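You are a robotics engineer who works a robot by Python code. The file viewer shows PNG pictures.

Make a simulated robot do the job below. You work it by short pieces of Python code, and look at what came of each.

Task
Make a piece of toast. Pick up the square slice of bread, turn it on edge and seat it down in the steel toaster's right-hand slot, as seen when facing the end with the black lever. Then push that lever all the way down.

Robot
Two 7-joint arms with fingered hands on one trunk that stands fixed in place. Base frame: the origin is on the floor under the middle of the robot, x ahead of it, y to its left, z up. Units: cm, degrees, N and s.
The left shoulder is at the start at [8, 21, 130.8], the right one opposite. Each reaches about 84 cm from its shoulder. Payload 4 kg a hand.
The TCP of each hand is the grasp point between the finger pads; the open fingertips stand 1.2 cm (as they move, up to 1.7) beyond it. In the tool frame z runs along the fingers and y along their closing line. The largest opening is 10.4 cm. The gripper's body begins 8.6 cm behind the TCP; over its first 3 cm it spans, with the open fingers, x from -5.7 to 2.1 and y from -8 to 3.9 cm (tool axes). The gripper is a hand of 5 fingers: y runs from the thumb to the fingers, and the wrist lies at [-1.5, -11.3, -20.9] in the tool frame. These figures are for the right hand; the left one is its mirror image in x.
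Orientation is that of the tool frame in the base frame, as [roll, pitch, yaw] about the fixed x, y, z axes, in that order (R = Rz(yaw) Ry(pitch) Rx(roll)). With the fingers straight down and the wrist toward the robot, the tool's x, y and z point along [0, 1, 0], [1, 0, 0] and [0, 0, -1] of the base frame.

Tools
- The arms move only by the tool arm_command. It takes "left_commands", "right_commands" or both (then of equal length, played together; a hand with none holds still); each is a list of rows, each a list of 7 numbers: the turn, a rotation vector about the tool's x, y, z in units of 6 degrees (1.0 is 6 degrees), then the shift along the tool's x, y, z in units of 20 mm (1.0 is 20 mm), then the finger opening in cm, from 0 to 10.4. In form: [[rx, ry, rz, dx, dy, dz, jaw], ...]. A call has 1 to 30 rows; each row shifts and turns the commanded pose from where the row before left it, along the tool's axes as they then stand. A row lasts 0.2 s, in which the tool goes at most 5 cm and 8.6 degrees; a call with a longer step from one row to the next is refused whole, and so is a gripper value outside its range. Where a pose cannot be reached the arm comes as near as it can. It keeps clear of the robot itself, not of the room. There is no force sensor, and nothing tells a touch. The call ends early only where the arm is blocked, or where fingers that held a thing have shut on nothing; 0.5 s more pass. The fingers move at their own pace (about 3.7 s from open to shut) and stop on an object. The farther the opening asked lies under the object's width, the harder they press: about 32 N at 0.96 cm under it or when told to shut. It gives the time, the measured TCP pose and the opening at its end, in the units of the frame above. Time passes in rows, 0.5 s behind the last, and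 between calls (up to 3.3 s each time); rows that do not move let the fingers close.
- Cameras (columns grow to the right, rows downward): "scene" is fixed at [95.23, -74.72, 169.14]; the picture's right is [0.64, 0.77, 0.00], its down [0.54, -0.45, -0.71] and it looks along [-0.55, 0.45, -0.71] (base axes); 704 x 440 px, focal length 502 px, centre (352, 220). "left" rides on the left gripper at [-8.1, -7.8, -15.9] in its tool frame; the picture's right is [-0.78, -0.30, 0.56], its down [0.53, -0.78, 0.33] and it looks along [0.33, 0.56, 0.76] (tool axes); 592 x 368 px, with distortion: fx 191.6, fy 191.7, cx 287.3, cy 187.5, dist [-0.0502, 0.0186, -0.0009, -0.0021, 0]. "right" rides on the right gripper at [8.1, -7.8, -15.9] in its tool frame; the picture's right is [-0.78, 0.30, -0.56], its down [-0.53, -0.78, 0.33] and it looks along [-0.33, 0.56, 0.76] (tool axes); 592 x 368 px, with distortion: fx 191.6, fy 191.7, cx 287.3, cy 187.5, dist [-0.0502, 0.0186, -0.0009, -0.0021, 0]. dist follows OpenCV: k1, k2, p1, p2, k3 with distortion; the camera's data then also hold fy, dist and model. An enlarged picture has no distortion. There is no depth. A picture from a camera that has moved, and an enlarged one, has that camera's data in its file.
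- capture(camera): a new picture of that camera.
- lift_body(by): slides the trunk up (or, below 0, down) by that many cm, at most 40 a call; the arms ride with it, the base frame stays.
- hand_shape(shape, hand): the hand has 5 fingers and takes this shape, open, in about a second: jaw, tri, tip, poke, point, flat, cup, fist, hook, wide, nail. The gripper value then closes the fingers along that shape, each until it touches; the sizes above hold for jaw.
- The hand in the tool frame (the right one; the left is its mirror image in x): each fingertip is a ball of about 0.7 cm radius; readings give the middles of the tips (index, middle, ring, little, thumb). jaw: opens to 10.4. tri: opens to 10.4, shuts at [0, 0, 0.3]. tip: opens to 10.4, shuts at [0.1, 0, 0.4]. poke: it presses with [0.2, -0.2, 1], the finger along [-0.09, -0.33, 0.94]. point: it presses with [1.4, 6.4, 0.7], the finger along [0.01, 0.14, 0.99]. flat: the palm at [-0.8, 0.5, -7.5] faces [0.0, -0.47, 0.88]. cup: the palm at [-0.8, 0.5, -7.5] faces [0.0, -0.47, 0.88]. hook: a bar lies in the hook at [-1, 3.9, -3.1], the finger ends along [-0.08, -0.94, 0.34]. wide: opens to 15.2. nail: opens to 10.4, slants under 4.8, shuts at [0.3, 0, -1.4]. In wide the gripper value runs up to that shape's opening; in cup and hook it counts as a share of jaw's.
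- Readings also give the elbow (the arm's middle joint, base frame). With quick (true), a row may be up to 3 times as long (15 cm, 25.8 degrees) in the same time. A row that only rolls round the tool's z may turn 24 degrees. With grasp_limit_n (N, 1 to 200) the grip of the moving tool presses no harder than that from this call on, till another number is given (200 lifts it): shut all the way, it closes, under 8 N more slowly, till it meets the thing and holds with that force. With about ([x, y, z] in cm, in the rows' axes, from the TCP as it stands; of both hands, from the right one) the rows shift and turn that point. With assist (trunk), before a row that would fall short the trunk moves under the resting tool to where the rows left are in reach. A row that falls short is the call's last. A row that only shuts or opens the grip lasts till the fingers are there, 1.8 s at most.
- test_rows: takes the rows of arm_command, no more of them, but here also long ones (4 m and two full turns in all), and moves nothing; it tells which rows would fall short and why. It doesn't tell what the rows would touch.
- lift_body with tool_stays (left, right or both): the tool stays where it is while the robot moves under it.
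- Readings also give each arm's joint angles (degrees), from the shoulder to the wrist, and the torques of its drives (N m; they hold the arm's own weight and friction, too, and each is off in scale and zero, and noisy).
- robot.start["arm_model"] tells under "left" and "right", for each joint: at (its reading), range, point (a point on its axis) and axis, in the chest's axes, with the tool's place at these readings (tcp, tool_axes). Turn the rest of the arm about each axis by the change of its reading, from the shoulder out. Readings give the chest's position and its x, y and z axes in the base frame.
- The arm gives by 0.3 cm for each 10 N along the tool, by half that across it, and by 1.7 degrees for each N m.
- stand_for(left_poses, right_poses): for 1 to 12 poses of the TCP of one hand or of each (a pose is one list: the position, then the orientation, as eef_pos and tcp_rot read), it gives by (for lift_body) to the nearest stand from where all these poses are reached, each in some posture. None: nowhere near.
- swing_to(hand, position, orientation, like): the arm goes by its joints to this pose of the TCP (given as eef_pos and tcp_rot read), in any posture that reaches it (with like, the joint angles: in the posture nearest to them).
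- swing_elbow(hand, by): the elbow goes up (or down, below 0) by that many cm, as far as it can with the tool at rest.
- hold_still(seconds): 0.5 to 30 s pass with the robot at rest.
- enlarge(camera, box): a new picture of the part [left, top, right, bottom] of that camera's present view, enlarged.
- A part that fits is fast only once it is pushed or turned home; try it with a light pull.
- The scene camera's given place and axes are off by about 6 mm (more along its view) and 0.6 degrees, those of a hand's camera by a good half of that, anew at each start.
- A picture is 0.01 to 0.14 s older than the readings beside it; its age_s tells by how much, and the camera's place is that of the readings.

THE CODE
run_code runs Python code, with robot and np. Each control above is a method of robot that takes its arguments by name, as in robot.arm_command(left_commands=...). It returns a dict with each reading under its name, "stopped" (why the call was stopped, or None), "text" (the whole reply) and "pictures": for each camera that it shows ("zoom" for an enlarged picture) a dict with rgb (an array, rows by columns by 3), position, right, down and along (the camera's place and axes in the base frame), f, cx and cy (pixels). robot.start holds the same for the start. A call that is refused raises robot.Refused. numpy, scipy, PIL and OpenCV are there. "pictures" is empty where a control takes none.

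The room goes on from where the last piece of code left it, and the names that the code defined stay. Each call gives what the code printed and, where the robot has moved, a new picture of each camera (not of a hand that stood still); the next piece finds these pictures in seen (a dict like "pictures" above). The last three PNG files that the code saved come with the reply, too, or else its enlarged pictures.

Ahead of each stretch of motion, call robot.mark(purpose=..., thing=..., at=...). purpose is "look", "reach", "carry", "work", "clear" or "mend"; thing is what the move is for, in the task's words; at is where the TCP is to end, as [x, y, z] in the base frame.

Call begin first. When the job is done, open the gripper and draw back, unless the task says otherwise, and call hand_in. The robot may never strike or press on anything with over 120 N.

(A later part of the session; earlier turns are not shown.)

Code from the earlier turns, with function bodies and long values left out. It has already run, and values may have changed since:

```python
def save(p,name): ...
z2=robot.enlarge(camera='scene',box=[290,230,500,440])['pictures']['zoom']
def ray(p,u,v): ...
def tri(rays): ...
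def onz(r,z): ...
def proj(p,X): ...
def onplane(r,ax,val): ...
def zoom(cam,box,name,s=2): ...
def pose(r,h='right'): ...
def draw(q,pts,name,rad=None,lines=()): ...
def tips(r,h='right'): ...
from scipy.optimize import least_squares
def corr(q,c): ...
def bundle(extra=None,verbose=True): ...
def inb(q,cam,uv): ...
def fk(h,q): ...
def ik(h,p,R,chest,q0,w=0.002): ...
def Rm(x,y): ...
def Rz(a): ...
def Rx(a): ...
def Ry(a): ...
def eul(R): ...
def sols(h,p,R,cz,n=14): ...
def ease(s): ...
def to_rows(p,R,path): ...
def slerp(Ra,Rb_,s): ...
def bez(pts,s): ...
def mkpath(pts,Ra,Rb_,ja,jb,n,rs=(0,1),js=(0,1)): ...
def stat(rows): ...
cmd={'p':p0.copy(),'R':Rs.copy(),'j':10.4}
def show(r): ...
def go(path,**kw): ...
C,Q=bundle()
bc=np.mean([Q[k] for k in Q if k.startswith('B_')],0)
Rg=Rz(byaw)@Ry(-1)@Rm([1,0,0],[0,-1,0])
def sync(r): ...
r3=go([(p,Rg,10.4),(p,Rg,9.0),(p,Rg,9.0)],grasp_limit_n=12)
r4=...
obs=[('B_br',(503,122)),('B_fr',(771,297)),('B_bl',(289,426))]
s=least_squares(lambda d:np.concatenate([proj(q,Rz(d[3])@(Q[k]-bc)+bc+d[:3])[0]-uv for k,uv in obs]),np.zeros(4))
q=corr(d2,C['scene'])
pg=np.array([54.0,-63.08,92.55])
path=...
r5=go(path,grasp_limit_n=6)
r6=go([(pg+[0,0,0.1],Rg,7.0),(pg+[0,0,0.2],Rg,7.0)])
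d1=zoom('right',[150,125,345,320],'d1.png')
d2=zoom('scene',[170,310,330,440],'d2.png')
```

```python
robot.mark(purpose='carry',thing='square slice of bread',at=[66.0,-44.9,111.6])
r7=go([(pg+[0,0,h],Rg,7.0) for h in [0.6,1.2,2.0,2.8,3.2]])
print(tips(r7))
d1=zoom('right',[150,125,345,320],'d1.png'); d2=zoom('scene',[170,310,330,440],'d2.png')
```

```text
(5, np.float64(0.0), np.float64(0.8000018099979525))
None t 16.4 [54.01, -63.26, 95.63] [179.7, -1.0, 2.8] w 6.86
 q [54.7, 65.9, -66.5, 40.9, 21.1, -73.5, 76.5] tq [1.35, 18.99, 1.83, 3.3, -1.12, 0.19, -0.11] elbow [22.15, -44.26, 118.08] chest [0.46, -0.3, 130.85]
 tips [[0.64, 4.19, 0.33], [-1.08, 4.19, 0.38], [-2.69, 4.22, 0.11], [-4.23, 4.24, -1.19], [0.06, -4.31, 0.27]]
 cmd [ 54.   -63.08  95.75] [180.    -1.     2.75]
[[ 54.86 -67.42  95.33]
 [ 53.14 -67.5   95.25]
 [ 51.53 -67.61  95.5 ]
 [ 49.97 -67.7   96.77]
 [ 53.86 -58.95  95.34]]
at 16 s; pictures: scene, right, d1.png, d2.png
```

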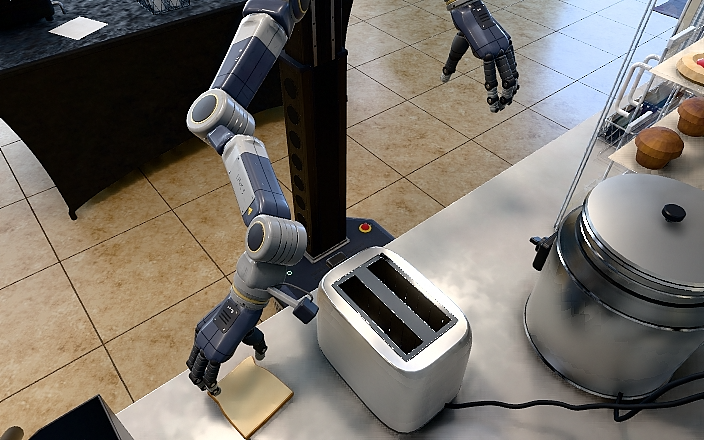

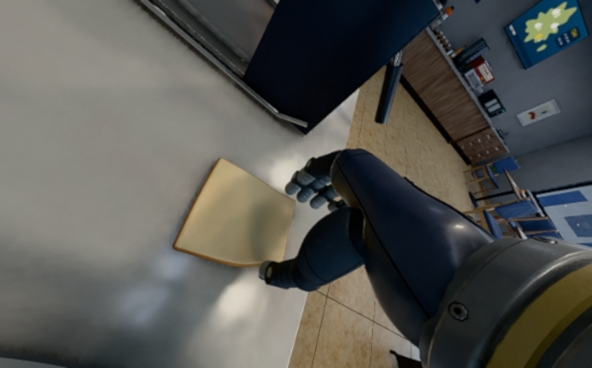

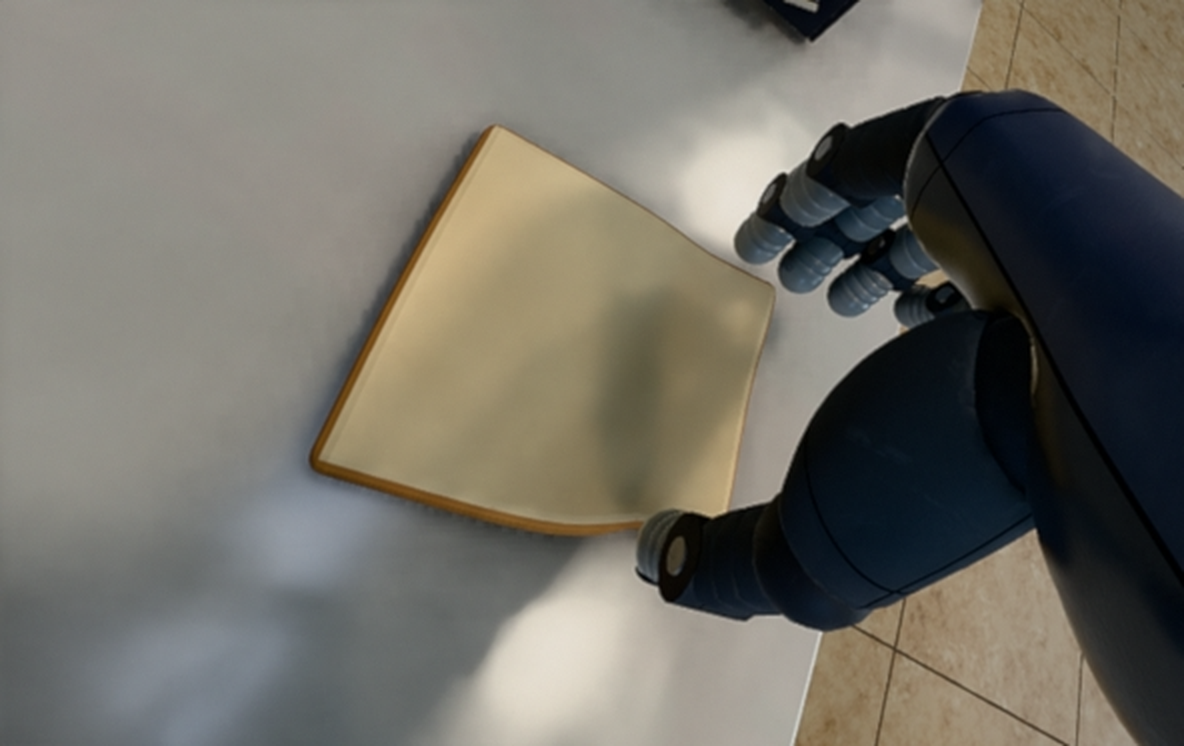

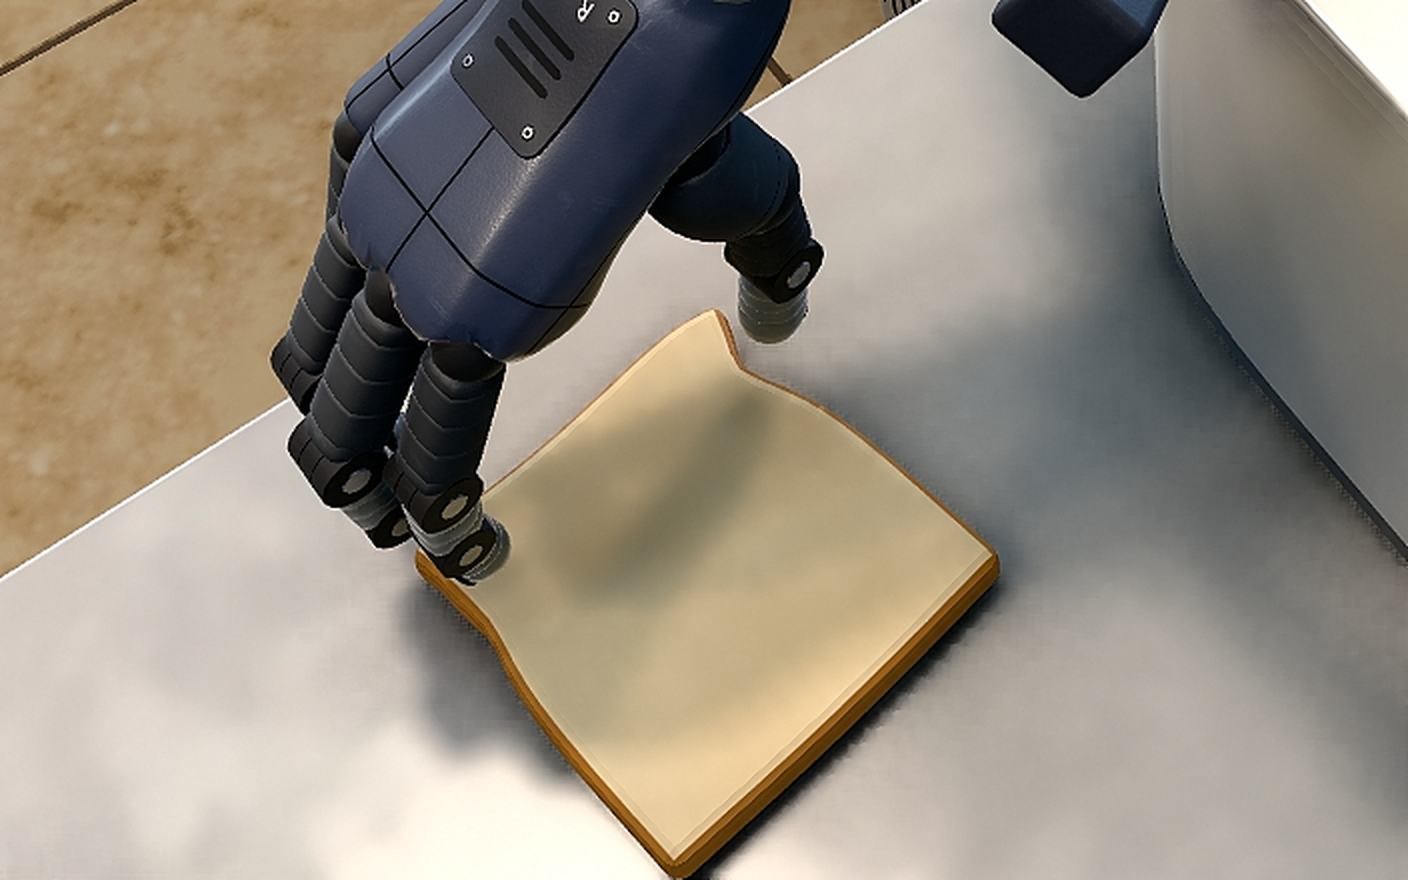

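```python
e1=zoom('right',[150,125,345,320],'e1.png'); e2=zoom('scene',[170,310,330,440],'e2.png')
q=corr(d1,C['right'])
for k,uv in [('B_br',(495,124)),('B_fr',(775,286)),('B_bl',(316,460))]: print(k,onz(ray(q,*uv),92.68))
q=corr(d2,C['scene'])
for k,uv in [('B_fl',(715,309)),('B_bl',(992,552)),('B_br',(674,863))]: print(k,onz(ray(q,*uv),92.68))
ch=np.array(r7['chest position']); qn=np.array(r7['right_joint angles'])
for nm,Rp0 in [('ii',Rm([0,-1,0],[0,0,-1])),('i',Rm([0,1,0],[0,0,1]))]:
  for yaw in [-20,-10,0,10]:
    Rp=Rz(yaw)@Rp0; pp=np.array([44.6,-62.7,92.1])
    path=mkpath([cmd['p'],[48,-62.7,92.8]],Rg,Rg,7,7,3)+mkpath([[48,-62.7,92.8],[46,-62.7,104],[34,-62.7,102],[38,-62.7,92.1]],Rg,Rp,7,7,22)+[(pp,Rp,7)]
    q=qn.copy(); em=0
    for p,R,j in path:
        q,e=ik('right',p,R,ch,q); em=max(em,e)
    print(nm,yaw,np.round(q),round(em,2),fk('right',q)[2][3]+ch)
    print('   ',robot.test_rows(right_commands=to_rows(cmd['p'],cmd['R'],path))['text'][:400])
```

```text
B_br [ 62.55 -67.23  92.68]
B_fr [ 52.5  -68.33  92.68]
B_bl [ 61.07 -57.65  92.68]
B_fl [ 51.4  -59.42  92.68]
B_bl [ 61.04 -57.66  92.68]
B_br [ 62.62 -67.27  92.68]
ii -20 [ 87.  20. -34.  72.  49. -48. 130.] 0.0 [  7.65 -29.93 102.18]
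    every row is in reach
right fingertips at the last pose, as now bent (base frame): [[44.7, -63.5, 87.9], [45.3, -61.9, 87.9], [45.5, -60.3, 87.9], [44.8, -58.4, 87.9], [44.8, -62.9, 96.4]]
ii -10 [ 86.  25. -31.  65.  59. -56. 116.] 0.0 [  7.95 -32.33 103.03]
    every row is in reach
right fingertips at the last pose, as now bent (base frame): [[44.8, -63.5, 87.9], [45.1, -61.8, 87.9], [45.1, -60.2, 87.9], [44.0, -58.5, 87.9], [44.8, -62.8, 96.4]]
ii 0 [ 85.  31. -29.  56.  66. -64. 104.] 0.0 [  8.6  -35.2  104.37]
    every row is in reach
right fingertips at the last pose, as now bent (base frame): [[44.9, -63.4, 87.9], [44.9, -61.7, 87.9], [44.6, -60.1, 87.9], [43.3, -58.6, 87.9], [44.8, -62.7, 96.4]]
ii 10 [ 82.  39. -27.  45.  70. -71.  93.] 0.0 [  9.75 -38.39 106.38]
    every row is in reach
right fingertips at the last pose, as now bent (base frame): [[45.0, -63.3, 87.9], [44.7, -61.6, 87.9], [44.1, -60.1, 87.9], [42.6, -58.9, 87.9], [44.8, -62.7, 96.4]]
i -20 [  85.   49. -136.   42.  -90.  -89.  172.] 9.14 [  8.85 -44.76 112.39]
    right hand would fall short: row 24, 25, 26 (row 24: joint 4 at its end (1 is at the shoulder); short by 0.4 cm and 2.0 degrees; the last pose is in reach with the trunk moved by -15.0 cm; with assist the robot looks for a place from which the rows are in reach)
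right fingertips at the last pose, as now bent (base frame): [[45.1, -62.3, 96.3], [44.5, -63.9, 96.3], [43.7, -65.3, 96.3], [41.9, -66.3
i -10 [  86.   53. -143.   47.  -90.  -90.  172.] 12.38 [  8.78 -46.2  114.39]
    right hand would fall short: row 23, 24, 25, 26 (row 23: joint 4 at its end (1 is at the shoulder); short by 0.5 cm and 2.0 degrees; the last pose is in reach with the trunk moved by -15.0 cm; with assist the robot looks for a place from which the rows are in reach)
right fingertips at the last pose, as now bent (base frame): [[45.0, -62.2, 96.3], [44.7, -63.9, 96.3], [44.1, -65.4, 96.3], [42.6, -
i 0 [  71.   41.  -16.    2.  144.  -97. -139.] 6.29 [ 13.6  -38.62 107.1 ]
    right hand would fall short: row 22, 23, 24, 25, 26 (row 22: joint 4 at its end (1 is at the shoulder); short by 0.5 cm and 2.0 degrees; the last pose is in reach with the trunk moved by -20.0 cm; with assist the robot looks for a place from which the rows are in reach)
right fingertips at the last pose, as now bent (base frame): [[44.9, -62.2, 96.3], [44.9, -63.9, 96.3], [44.6, -65.5, 96.3], [43.
i 10 [  72.   43.  -13.    2.  134. -100. -133.] 8.29 [ 13.6  -39.46 107.74]
    right hand would fall short: row 21, 22, 23, 24, 25, 26 (row 21: joint 4 at its end (1 is at the shoulder); short by 0.4 cm and 2.0 degrees; the last pose is in reach with the trunk moved by -25.0 cm; with assist the robot looks for a place from which the rows are in reach)
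right fingertips at the last pose, as now bent (base frame): [[44.8, -62.1, 96.3], [45.1, -63.8, 96.3], [45.1, -65.4, 96.3],
at 16 s; pictures: scene, e1.png, e2.png
```

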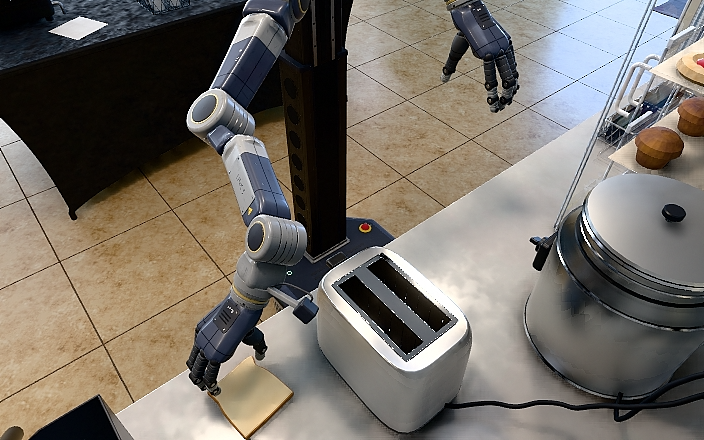

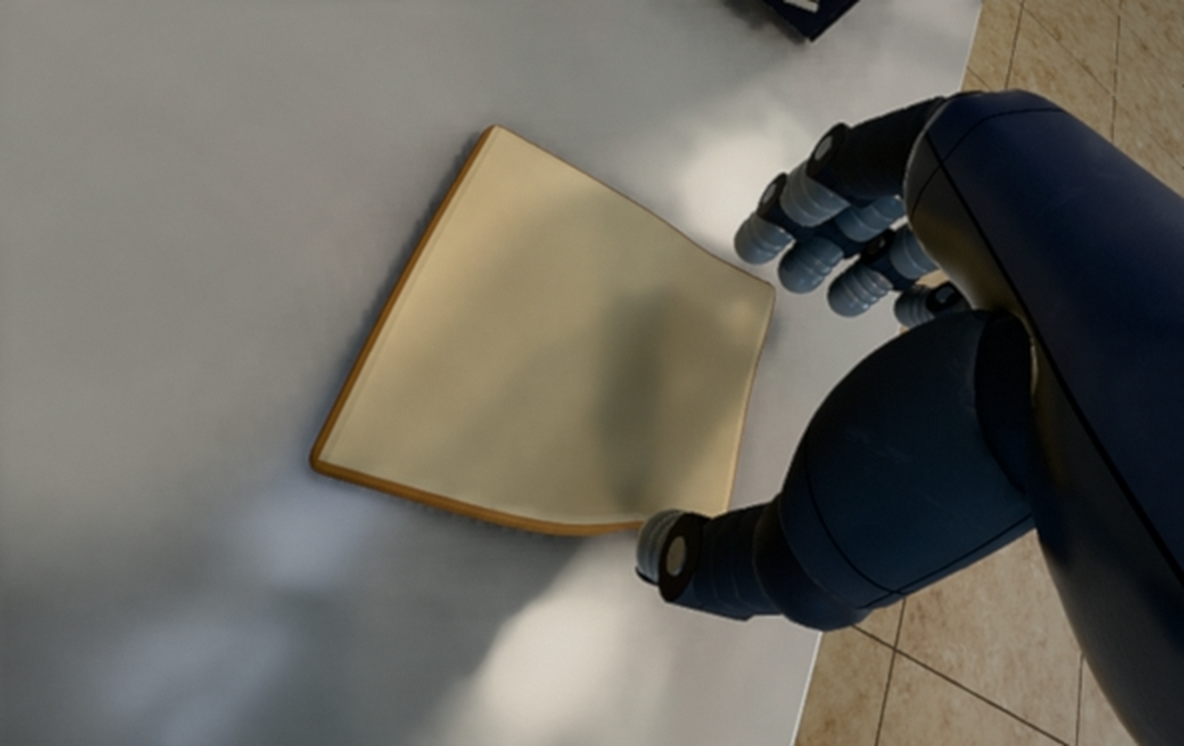

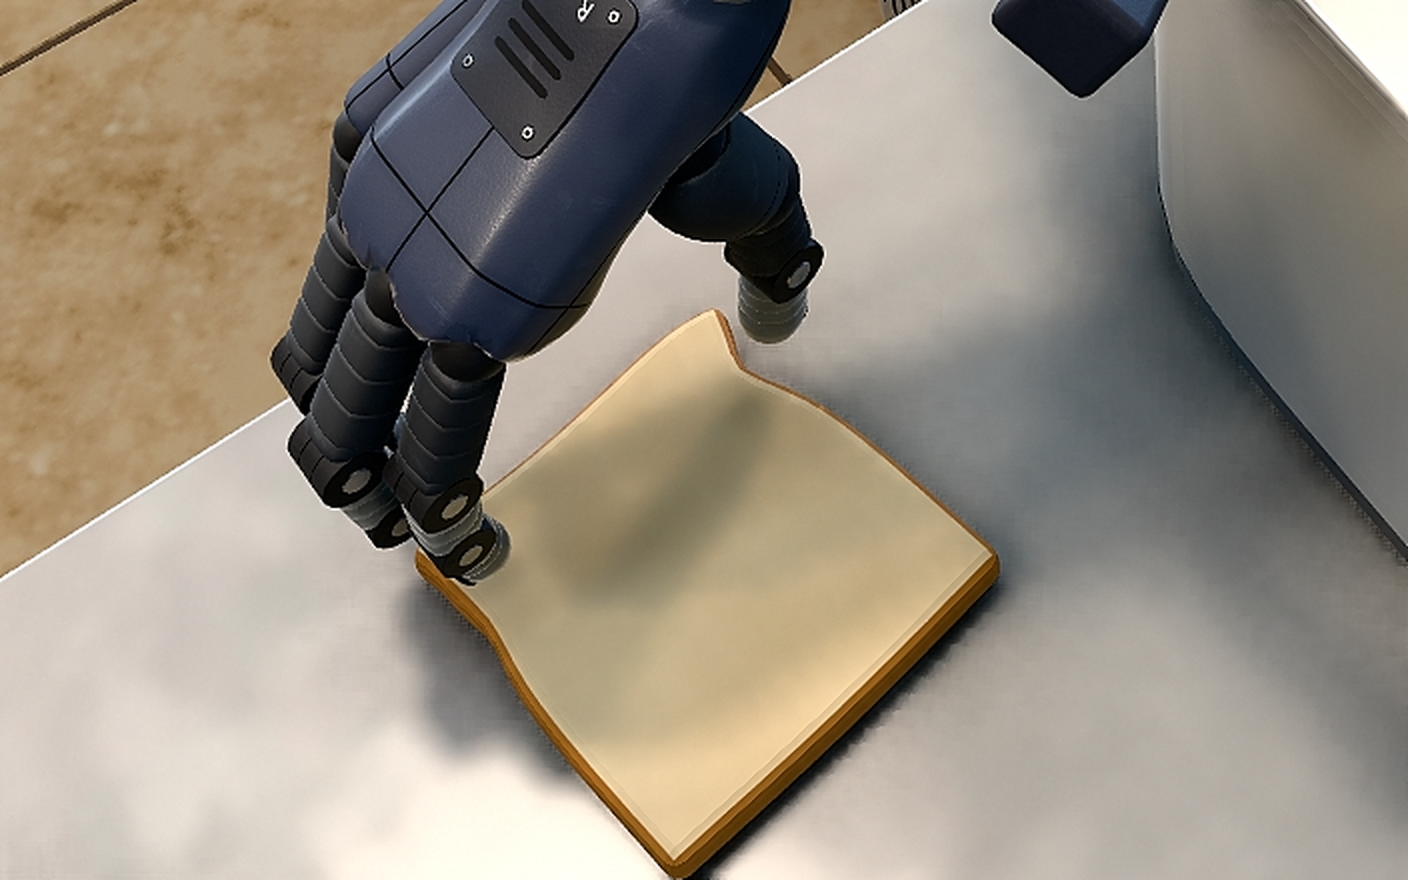

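```python
print('toaster side',onz(ray(corr(z2,C['scene']),260,340),91.6))
Rd=Rz(6.5)@Rm([1,0,0],[0,-1,0]); pd=np.array([57.1,-63.1,92.75])
pe=pd+[-9.1,0,0.0]
robot.mark(purpose='mend',thing='square slice of bread',at=[float(x) for x in pe])
path=mkpath([cmd['p'],pd+[-0.5,0,3.3],pd+[0,0,2.5],pd],Rg,Rd,11.4,11.4,8)+[(pd,Rd,9.0)]
r8=go(path,grasp_limit_n=3)
print(tips(r8))
d1=zoom('right',[150,125,345,320],'d1.png'); d2=zoom('scene',[170,310,330,440],'d2.png')
```

```text
toaster side [ 66.65 -50.09  91.6 ]
(9, np.float64(0.6215892653513251), np.float64(0.7633983308863073))
None t 20.6 [57.08, -63.19, 92.77] [179.8, 0.2, 6.5] w 9.09
 q [45.1, 67.5, -64.6, 23.8, 22.2, -63.4, 72.2] tq [1.62, 19.39, 0.4, 3.63, -0.96, 0.16, -0.11] elbow [26.2, -41.72, 118.73] chest [0.47, -0.3, 130.85]
 tips [[0.57, 5.01, 0.4], [-1.09, 5.31, 0.42], [-2.65, 4.71, -0.05], [-4.32, 4.78, -1.33], [0.0, -5.14, 0.38]]
 cmd [ 57.1  -63.1   92.75] [180.    0.    6.5]
[[ 58.21 -68.1   92.39]
 [ 56.6  -68.59  92.37]
 [ 54.98 -68.17  92.85]
 [ 53.33 -68.42  94.13]
 [ 56.5  -58.08  92.37]]
at 21 s; pictures: scene, right, d1.png, d2.png
```

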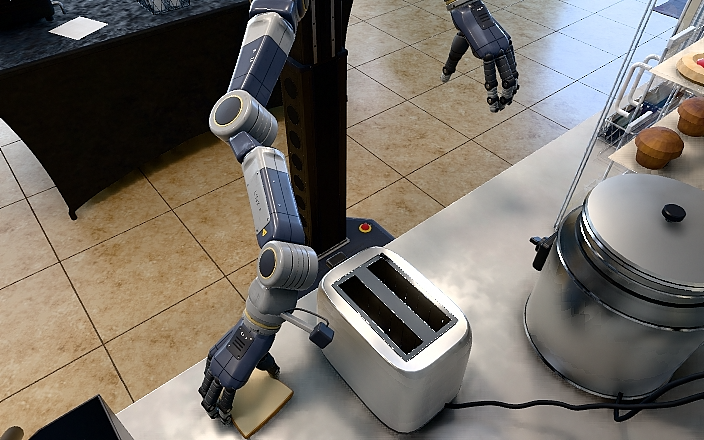

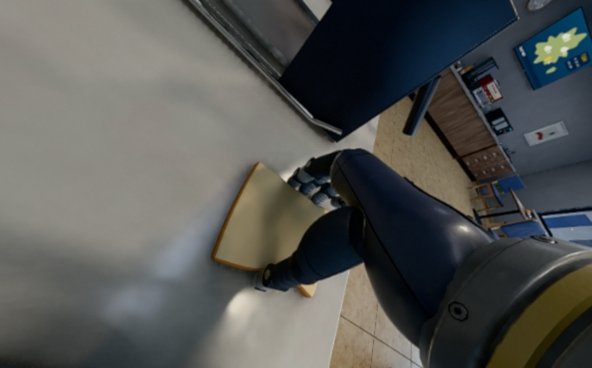

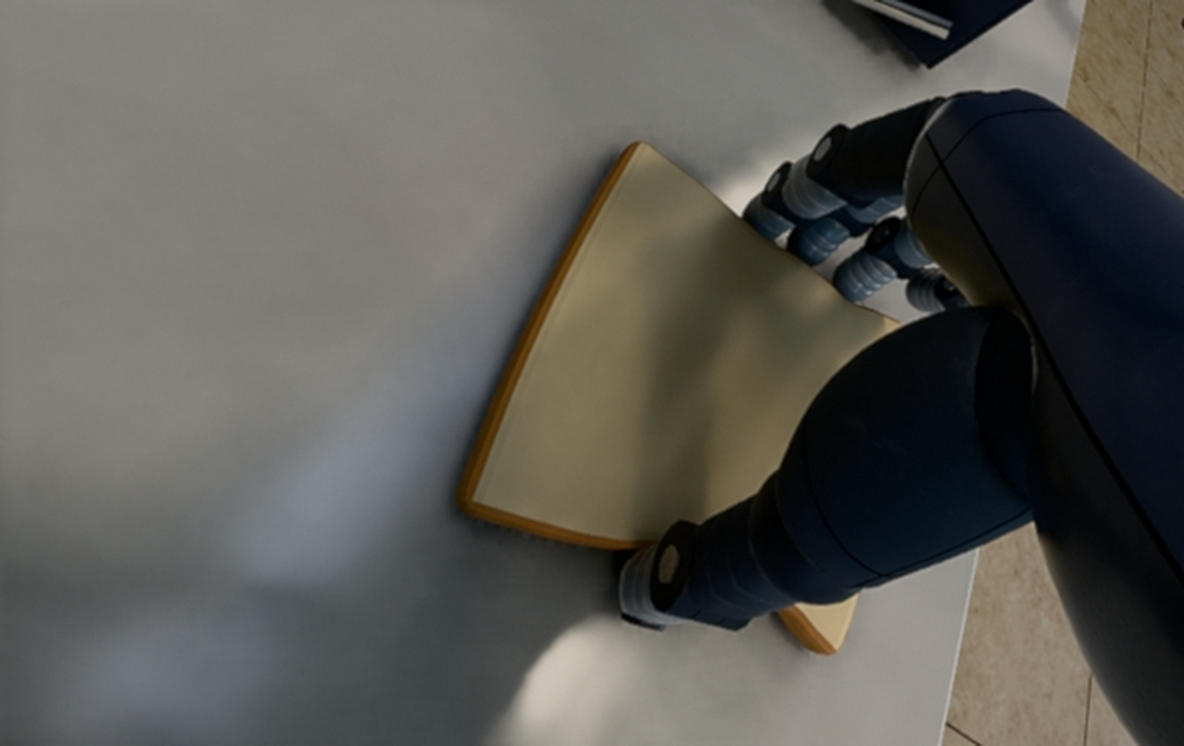

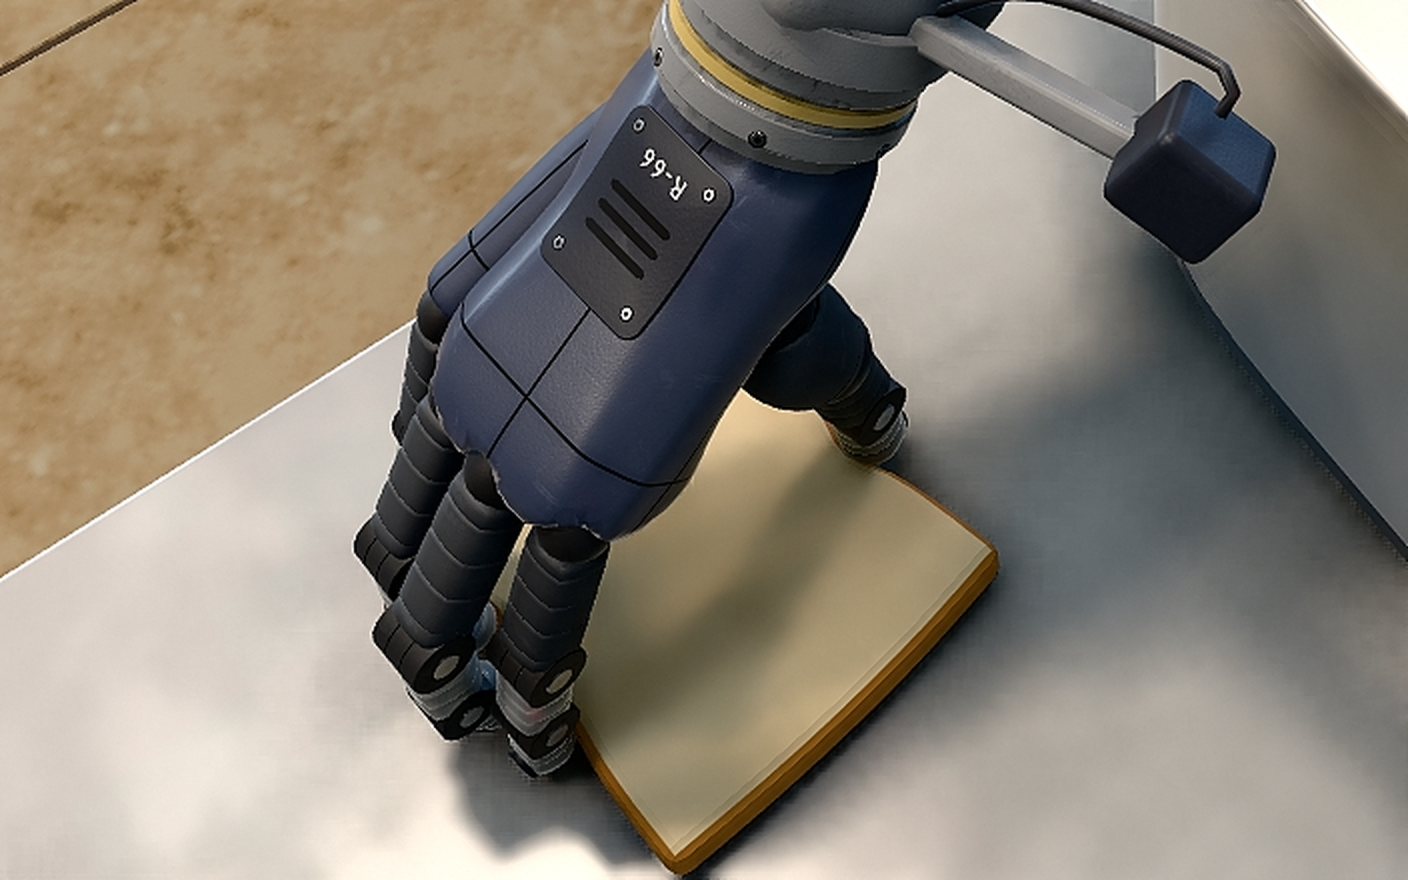

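```python
q=corr(d1,C['right'])
print('edge',onz(ray(q,943,745),91.55),onz(ray(q,1087,0),91.55),'corners',onz(ray(q,643,141),92.7),onz(ray(q,470,500),92.7),onz(ray(q,838,650),92.7))
Re=Rz(3.5)@Rm([1,0,0],[0,-1,0])
r9=go(mkpath([pd,pe],Rd,Re,9,9,9))
print(tips(r9))
d1=zoom('right',[150,125,345,320],'d1.png'); d2=zoom('scene',[140,290,320,425],'d2.png')
```

```text
edge [ 46.14 -58.81  91.55] [ 46.19 -98.27  91.55] corners [ 62.38 -67.21  92.7 ] [ 60.93 -57.59  92.7 ] [ 51.37 -59.06  92.7 ]
(9, np.float64(0.43212), np.float64(1.3606346644121632))
None t 23.0 [47.86, -63.16, 92.69] [179.7, 0.1, 3.4] w 8.91
 q [67.3, 59.2, -71.9, 55.7, 18.4, -75.5, 77.4] tq [1.34, 17.33, 2.66, 3.74, -1.0, 0.14, -0.13] elbow [16.14, -45.24, 114.98] chest [0.3, -0.17, 130.76]
 tips [[0.57, 5.01, 0.4], [-1.09, 5.31, 0.42], [-2.69, 4.6, 0.04], [-4.26, 4.7, -1.44], [0.03, -5.08, 0.21]]
 cmd [ 48.   -63.1   92.75] [180.    0.    3.5]
[[ 48.73 -68.13  92.32]
 [ 47.09 -68.53  92.3 ]
 [ 45.45 -67.91  92.68]
 [ 43.89 -68.1   94.16]
 [ 47.59 -58.09  92.45]]
at 23 s; pictures: scene, right, d1.png, d2.png
```

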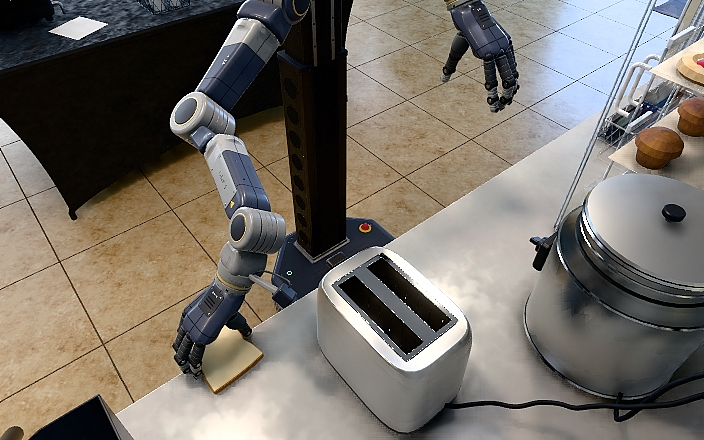

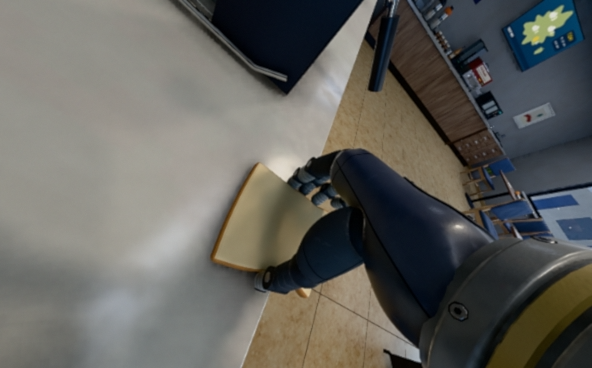

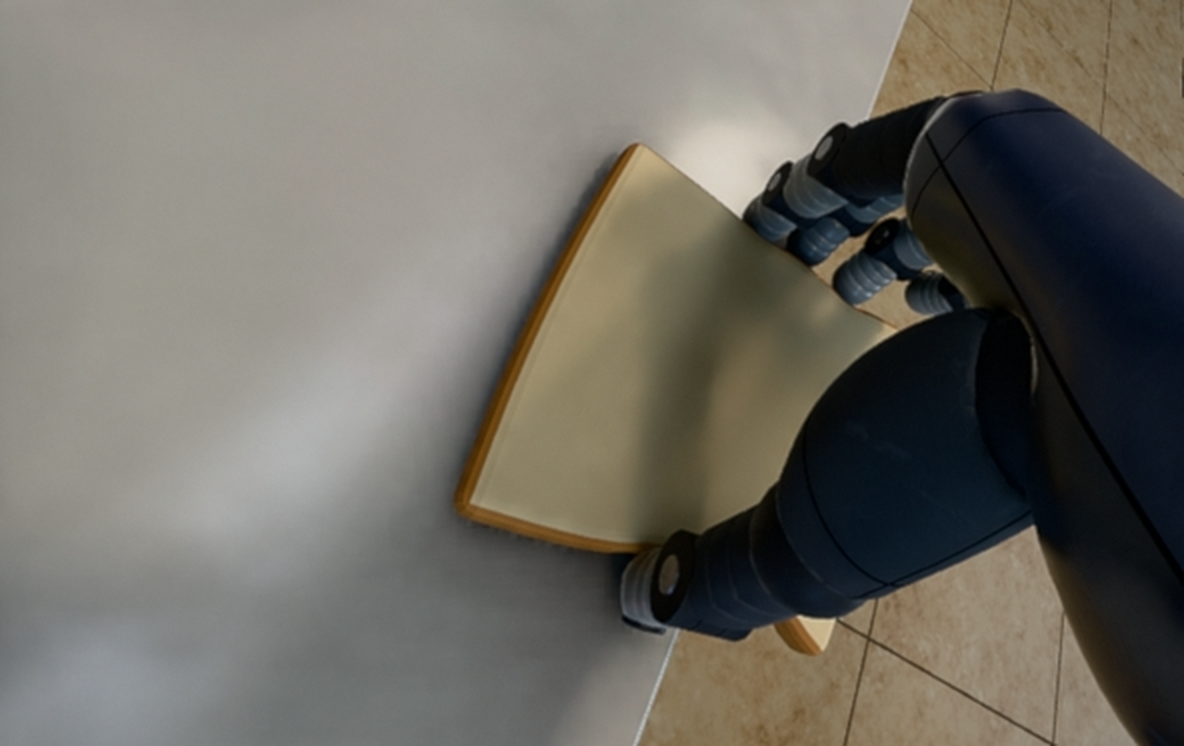

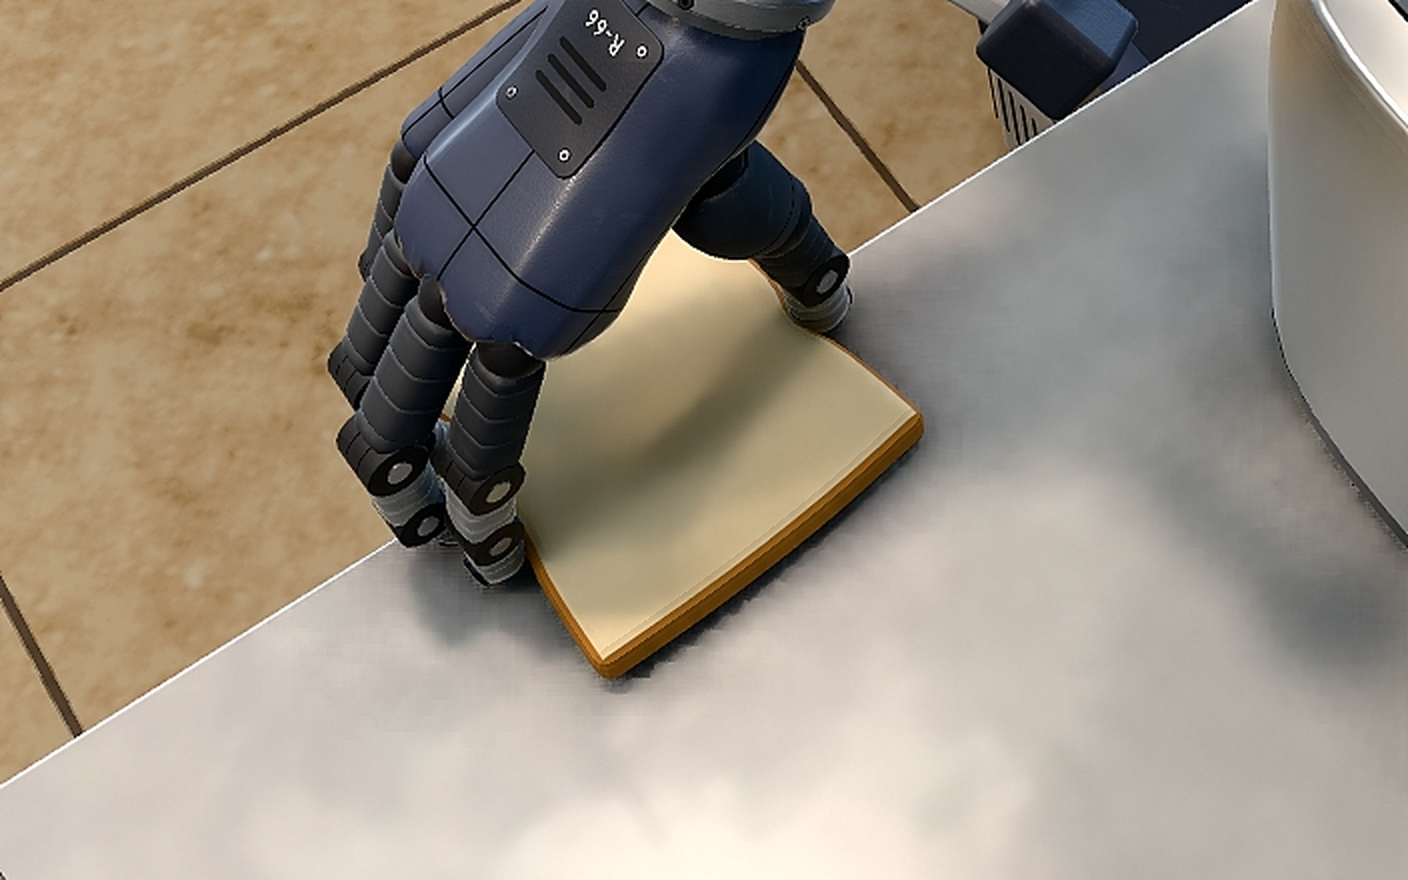

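```python
q=corr(d1,C['right'])
print('edge',onz(ray(q,637,745),91.55),onz(ray(q,912,0),91.55),'corners',onz(ray(q,640,143),92.7),onz(ray(q,467,503),92.7),onz(ray(q,824,650),92.7))
q=corr(d2,C['scene'])
print('edge',onz(ray(q,390,540),91.55),onz(ray(q,860,246),91.55),'corners',onz(ray(q,603,660),92.7),onz(ray(q,917,412),92.7))
def handpts(j):
    h=j/2+0.7
    P_=[([0.6,h,0.35],.8),([-1.1,h,0.4],.8),([-2.7,h,0],.8),([-4.25,h,-1.3],.8),([0,-h,0.3],.85)]
    for x in [0.8,-1.1,-2.9]: P_+=[([x,h*0.8+1.7,-1.2],.95),([x*1.1,h*0.55+3.4,-3.2],1.0)]
    P_+=[([-4.7,h*0.55+3,-4],1.0),([1.2,3.2,-7.5],1.3),([-4.6,2.6,-8.2],1.3),([0,-h*0.85-1.1,-1.8],1.1),([0,-h*.45-2.4,-5],1.3),([0,-4,-8.5],2.0),([-1.5,-5.5,-13.2],3.3),([-1.5,-11.3,-20.9],4.8),([8.5,-8.5,-16.9],2.2)]
    return np.array([a for a,b in P_]),np.array([b for a,b in P_])
def boxd(X,lo,hi):
    d=np.maximum(np.array(lo)-X,X-np.array(hi)); return np.linalg.norm(np.maximum(d,0),axis=1)+np.minimum(d.max(1),0)
BOX={'counter':([46.2,-200,0],[110,100,91.55]),'slice':([41.8,-68.8,91.5],[53.3,-57.6,92.75]),'toaster':([54.7,-50.4,91],[78,-33.7,109.1]),'waffle':([35,-110,91],[100,-79,112])}
def clear(path,boxes=None):
    for p,R,j in path:
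        X,r=handpts(j); X=X@R.T+p
        print(p,round(j,1),{k:round(float((boxd(X,*b)-r).min()),1) for k,b in (boxes or BOX).items()})
Rp=Rz(-3)@Rm([0,-1,0],[0,0,-1]); ppre=np.array([39.5,-63.9,92.1])
pathA=[(pe,Re,11.2),(pe+[0,0,0.7],Re,11.2),(pe+[-0.1,0,2.2],Re,11.2)]
a=pathA[-1][0]
n=19; 
for i in range(1,n+1):
    u=i/n; s=1-(1-u)**1.3; aa=0.6*u+0.4*ease(u)
    pathA.append((bez([a,a+[-1,0,7],[37,-63.9,101],[37,-63.9,93],ppre],s),slerp(Re,Rp,aa),11.2+(4.0-11.2)*np.clip((u-0.1)/0.75,0,1)))
clear(pathA); rows=to_rows(cmd['p'],cmd['R'],pathA); print(stat(rows)); print(robot.test_rows(right_commands=rows)['text'])
```

```text
edge [ 46.04 -55.31  91.55] [ 46.04 -84.13  91.55] corners [ 52.96 -67.38  92.7 ] [ 52.04 -57.69  92.7 ] [ 42.79 -58.52  92.7 ]
edge [ 46.2  -69.92  91.55] [ 46.2  -55.96  91.55] corners [ 53.16 -67.36  92.7 ] [ 52.19 -57.72  92.7 ]
[ 48.   -63.1   92.75] 11.2 {'counter': -0.0, 'slice': -0.2, 'toaster': 1.5, 'waffle': 7.9}
[ 48.   -63.1   93.45] 11.2 {'counter': 0.7, 'slice': -0.1, 'toaster': 1.7, 'waffle': 7.9}
[ 47.9  -63.1   94.95] 11.2 {'counter': 2.2, 'slice': 1.1, 'toaster': 2.4, 'waffle': 7.9}
[ 47.41 -63.12  96.63] 11.2 {'counter': 3.6, 'slice': 2.4, 'toaster': 4.8, 'waffle': 7.8}
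[ 46.57 -63.17  97.87] 11.1 {'counter': 4.5, 'slice': 3.3, 'toaster': 7.2, 'waffle': 7.7}
[ 45.52 -63.24  98.69] 10.6 {'counter': 5.2, 'slice': 3.7, 'toaster': 9.7, 'waffle': 7.6}
[ 44.37 -63.33  99.15] 10.1 {'counter': 5.6, 'slice': 3.7, 'toaster': 11.1, 'waffle': 7.6}
[ 43.2  -63.42  99.28] 9.6 {'counter': 6.0, 'slice': 3.5, 'toaster': 12.1, 'waffle': 7.6}
[ 42.08 -63.51  99.14] 9.1 {'counter': 6.4, 'slice': 3.4, 'toaster': 13.2, 'waffle': 7.7}
[ 41.07 -63.59  98.76] 8.6 {'counter': 6.8, 'slice': 3.1, 'toaster': 14.2, 'waffle': 7.9}
[ 40.19 -63.66  98.21] 8.1 {'counter': 7.1, 'slice': 2.9, 'toaster': 15.1, 'waffle': 8.1}
[ 39.48 -63.72  97.53] 7.6 {'counter': 7.3, 'slice': 2.9, 'toaster': 16.0, 'waffle': 8.5}
[ 38.93 -63.78  96.77] 7.1 {'counter': 7.5, 'slice': 2.9, 'toaster': 16.8, 'waffle': 8.1}
[ 38.56 -63.82  95.97] 6.6 {'counter': 7.6, 'slice': 3.1, 'toaster': 17.5, 'waffle': 6.8}
[ 38.34 -63.85  95.18] 6.1 {'counter': 7.6, 'slice': 3.2, 'toaster': 18.1, 'waffle': 6.6}
[ 38.28 -63.87  94.43] 5.6 {'counter': 7.5, 'slice': 3.1, 'toaster': 18.6, 'waffle': 7.3}
[ 38.34 -63.88  93.76] 5.1 {'counter': 7.3, 'slice': 3.0, 'toaster': 18.9, 'waffle': 8.3}
[ 38.5  -63.89  93.19] 4.6 {'counter': 7.0, 'slice': 2.8, 'toaster': 19.1, 'waffle': 9.4}
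[ 38.74 -63.9   92.74] 4.1 {'counter': 6.6, 'slice': 2.5, 'toaster': 19.2, 'waffle': 10.4}
[ 39.01 -63.9   92.41] 4.0 {'counter': 6.2, 'slice': 2.4, 'toaster': 18.8, 'waffle': 11.3}
[ 39.29 -63.9   92.2 ] 4.0 {'counter': 5.8, 'slice': 2.1, 'toaster': 18.2, 'waffle': 12.0}
[ 39.5 -63.9  92.1] 4.0 {'counter': 5.4, 'slice': 2.0, 'toaster': 17.8, 'waffle': 12.7}
(22, np.float64(7.816670212078797), np.float64(1.7534487739309637))
every row is in reach
right fingertips at the last pose, as now bent (base frame): [[39.8, -64.6, 87.1], [39.9, -62.9, 86.9], [39.6, -61.3, 87.5], [38.3, -59.6, 87.4], [39.7, -64.0, 97.2]]
at 23 s; pictures: scene
```

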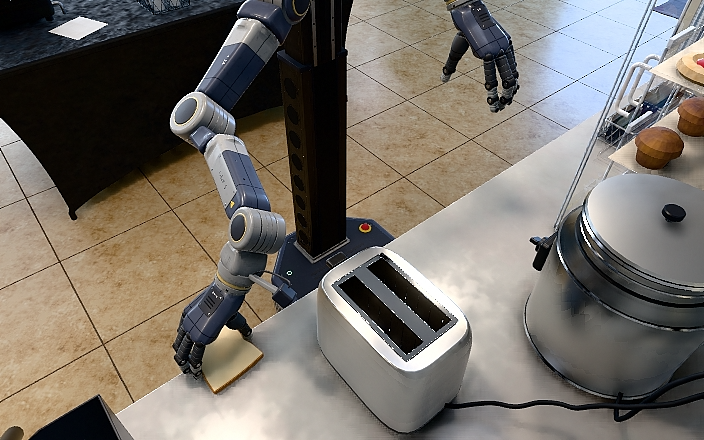

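```python
robot.mark(purpose='reach',thing='square slice of bread',at=[44.5,-63.6,92.1])
r10=go(pathA)
print(tips(r10))
d1=zoom('right',[150,90,345,300],'d1.png'); d2=zoom('scene',[130,270,310,405],'d2.png')
```

```text
(22, np.float64(7.816670212078797), np.float64(1.7534487739309637))
None t 28.2 [39.37, -63.99, 92.25] [-90.1, -0.4, -93.0] w 3.98
 q [90.6, 27.6, -25.2, 61.3, 62.8, -68.5, 102.1] tq [1.66, 11.97, 0.88, 5.95, 1.33, 0.18, -0.17] elbow [6.96, -33.45, 103.42] chest [0.26, -0.23, 130.72]
 tips [[0.61, 2.67, 0.37], [-1.12, 2.73, 0.43], [-2.74, 2.8, 0.03], [-4.25, 3.0, -1.17], [-0.02, -2.79, 0.32]]
 cmd [ 39.5 -63.9  92.1] [-90.   0. -93.]
[[ 39.7  -64.64  89.58]
 [ 39.85 -62.91  89.51]
 [ 39.54 -61.27  89.43]
 [ 38.42 -59.71  89.22]
 [ 39.7  -63.97  95.04]]
at 28 s; pictures: scene, right, d1.png, d2.png
```

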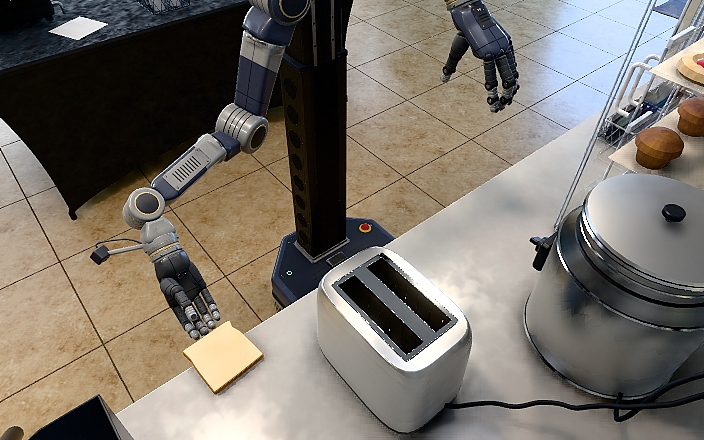

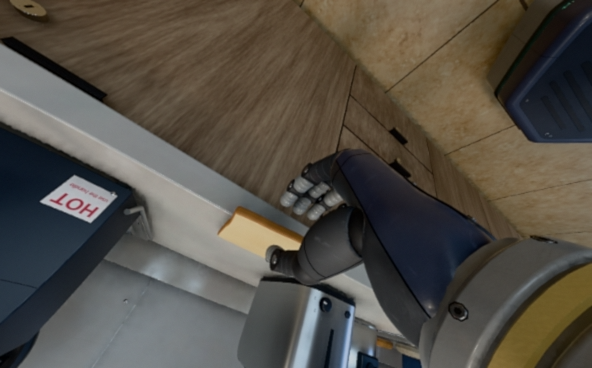

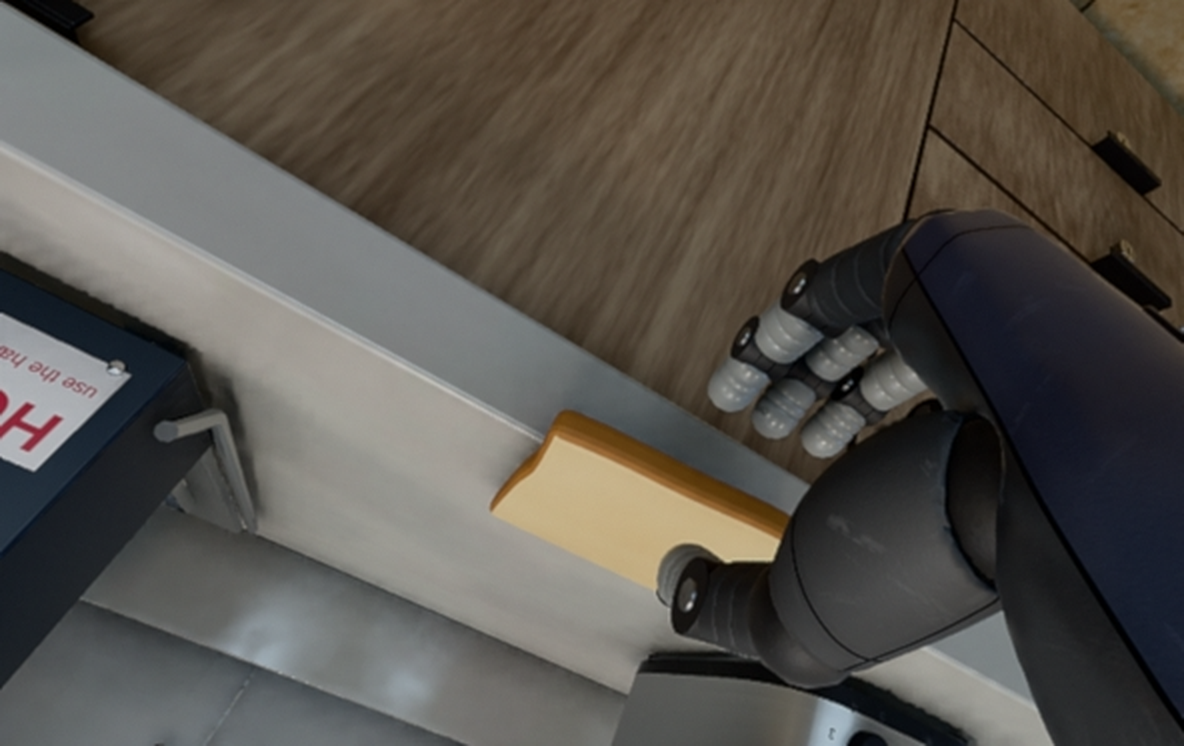

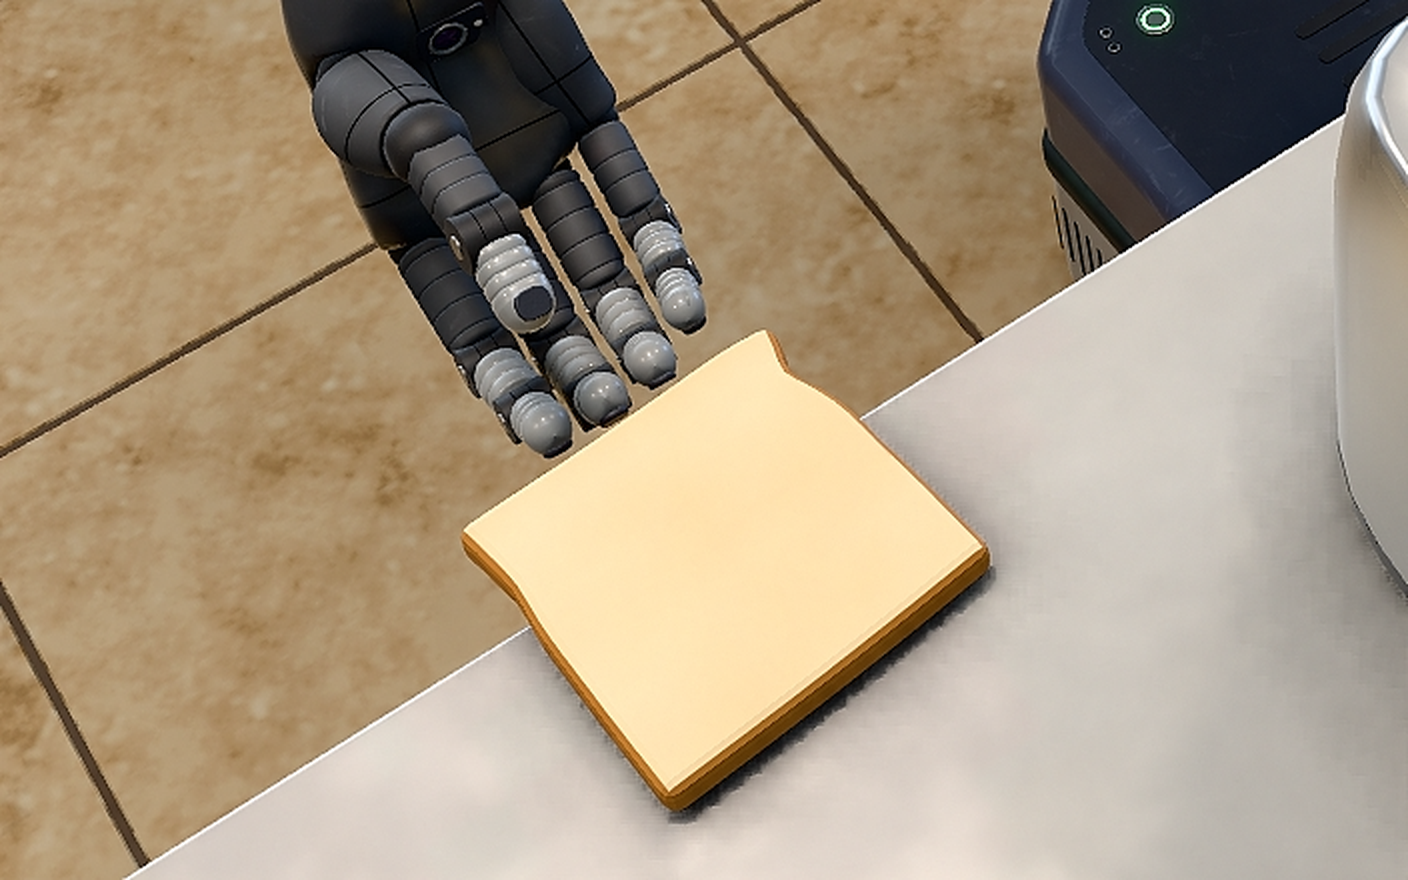

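```python
qr=corr(d1,C['right']); qs=corr(d2,C['scene'])
print('fr',tri([ray(qr,556,433),ray(qs,463,530)]),'br',tri([ray(qr,492,513),ray(qs,670,792)]))
for uv in [(463,530),(670,792),(982,546),(765,330),(610,428)]: print(onz(ray(qs,*uv),92.7))
for uv in [(0,147),(540,439)]: print('edge',onplane(ray(qr,*uv),0,46.15))
for uv in [(200,114),(700,424)]: print('edge low',onplane(ray(qr,*uv),0,46.15))
for uv in [(575,410),(680,462)]: print('slice bottom',onplane(ray(qr,*uv),0,42.9))
print(proj(qr,tips(r10)),proj(qs,tips(r10)))
f1=zoom('right',[235,265,380,368],'f1.png')
```

```text
fr (array([ 43.03, -68.04,  92.15]), array([0.02, 0.02])) br (array([ 53.18, -67.35,  92.6 ]), array([0.02, 0.02]))
[ 43.4  -68.06  92.7 ]
[ 53.23 -67.35  92.7 ]
[ 52.28 -57.78  92.7 ]
[ 42.91 -58.88  92.7 ]
[ 43.04 -63.64  92.7 ]
edge [ 46.15 -84.5   91.41]
edge [ 46.15 -67.99  91.4 ]
edge low [ 46.15 -82.18  87.37]
edge low [ 46.15 -62.77  87.75]
slice bottom [ 42.9  -67.9   91.26]
slice bottom [ 42.9  -64.11  91.04]
[[730.75 386.51]
 [774.31 414.49]
 [822.21 435.42]
 [885.66 445.02]
 [686.5  573.63]] [[542.65 426.59]
 [601.86 398.07]
 [649.53 360.83]
 [681.25 309.65]
 [522.43 302.52]]
at 28 s; pictures: f1.png
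```

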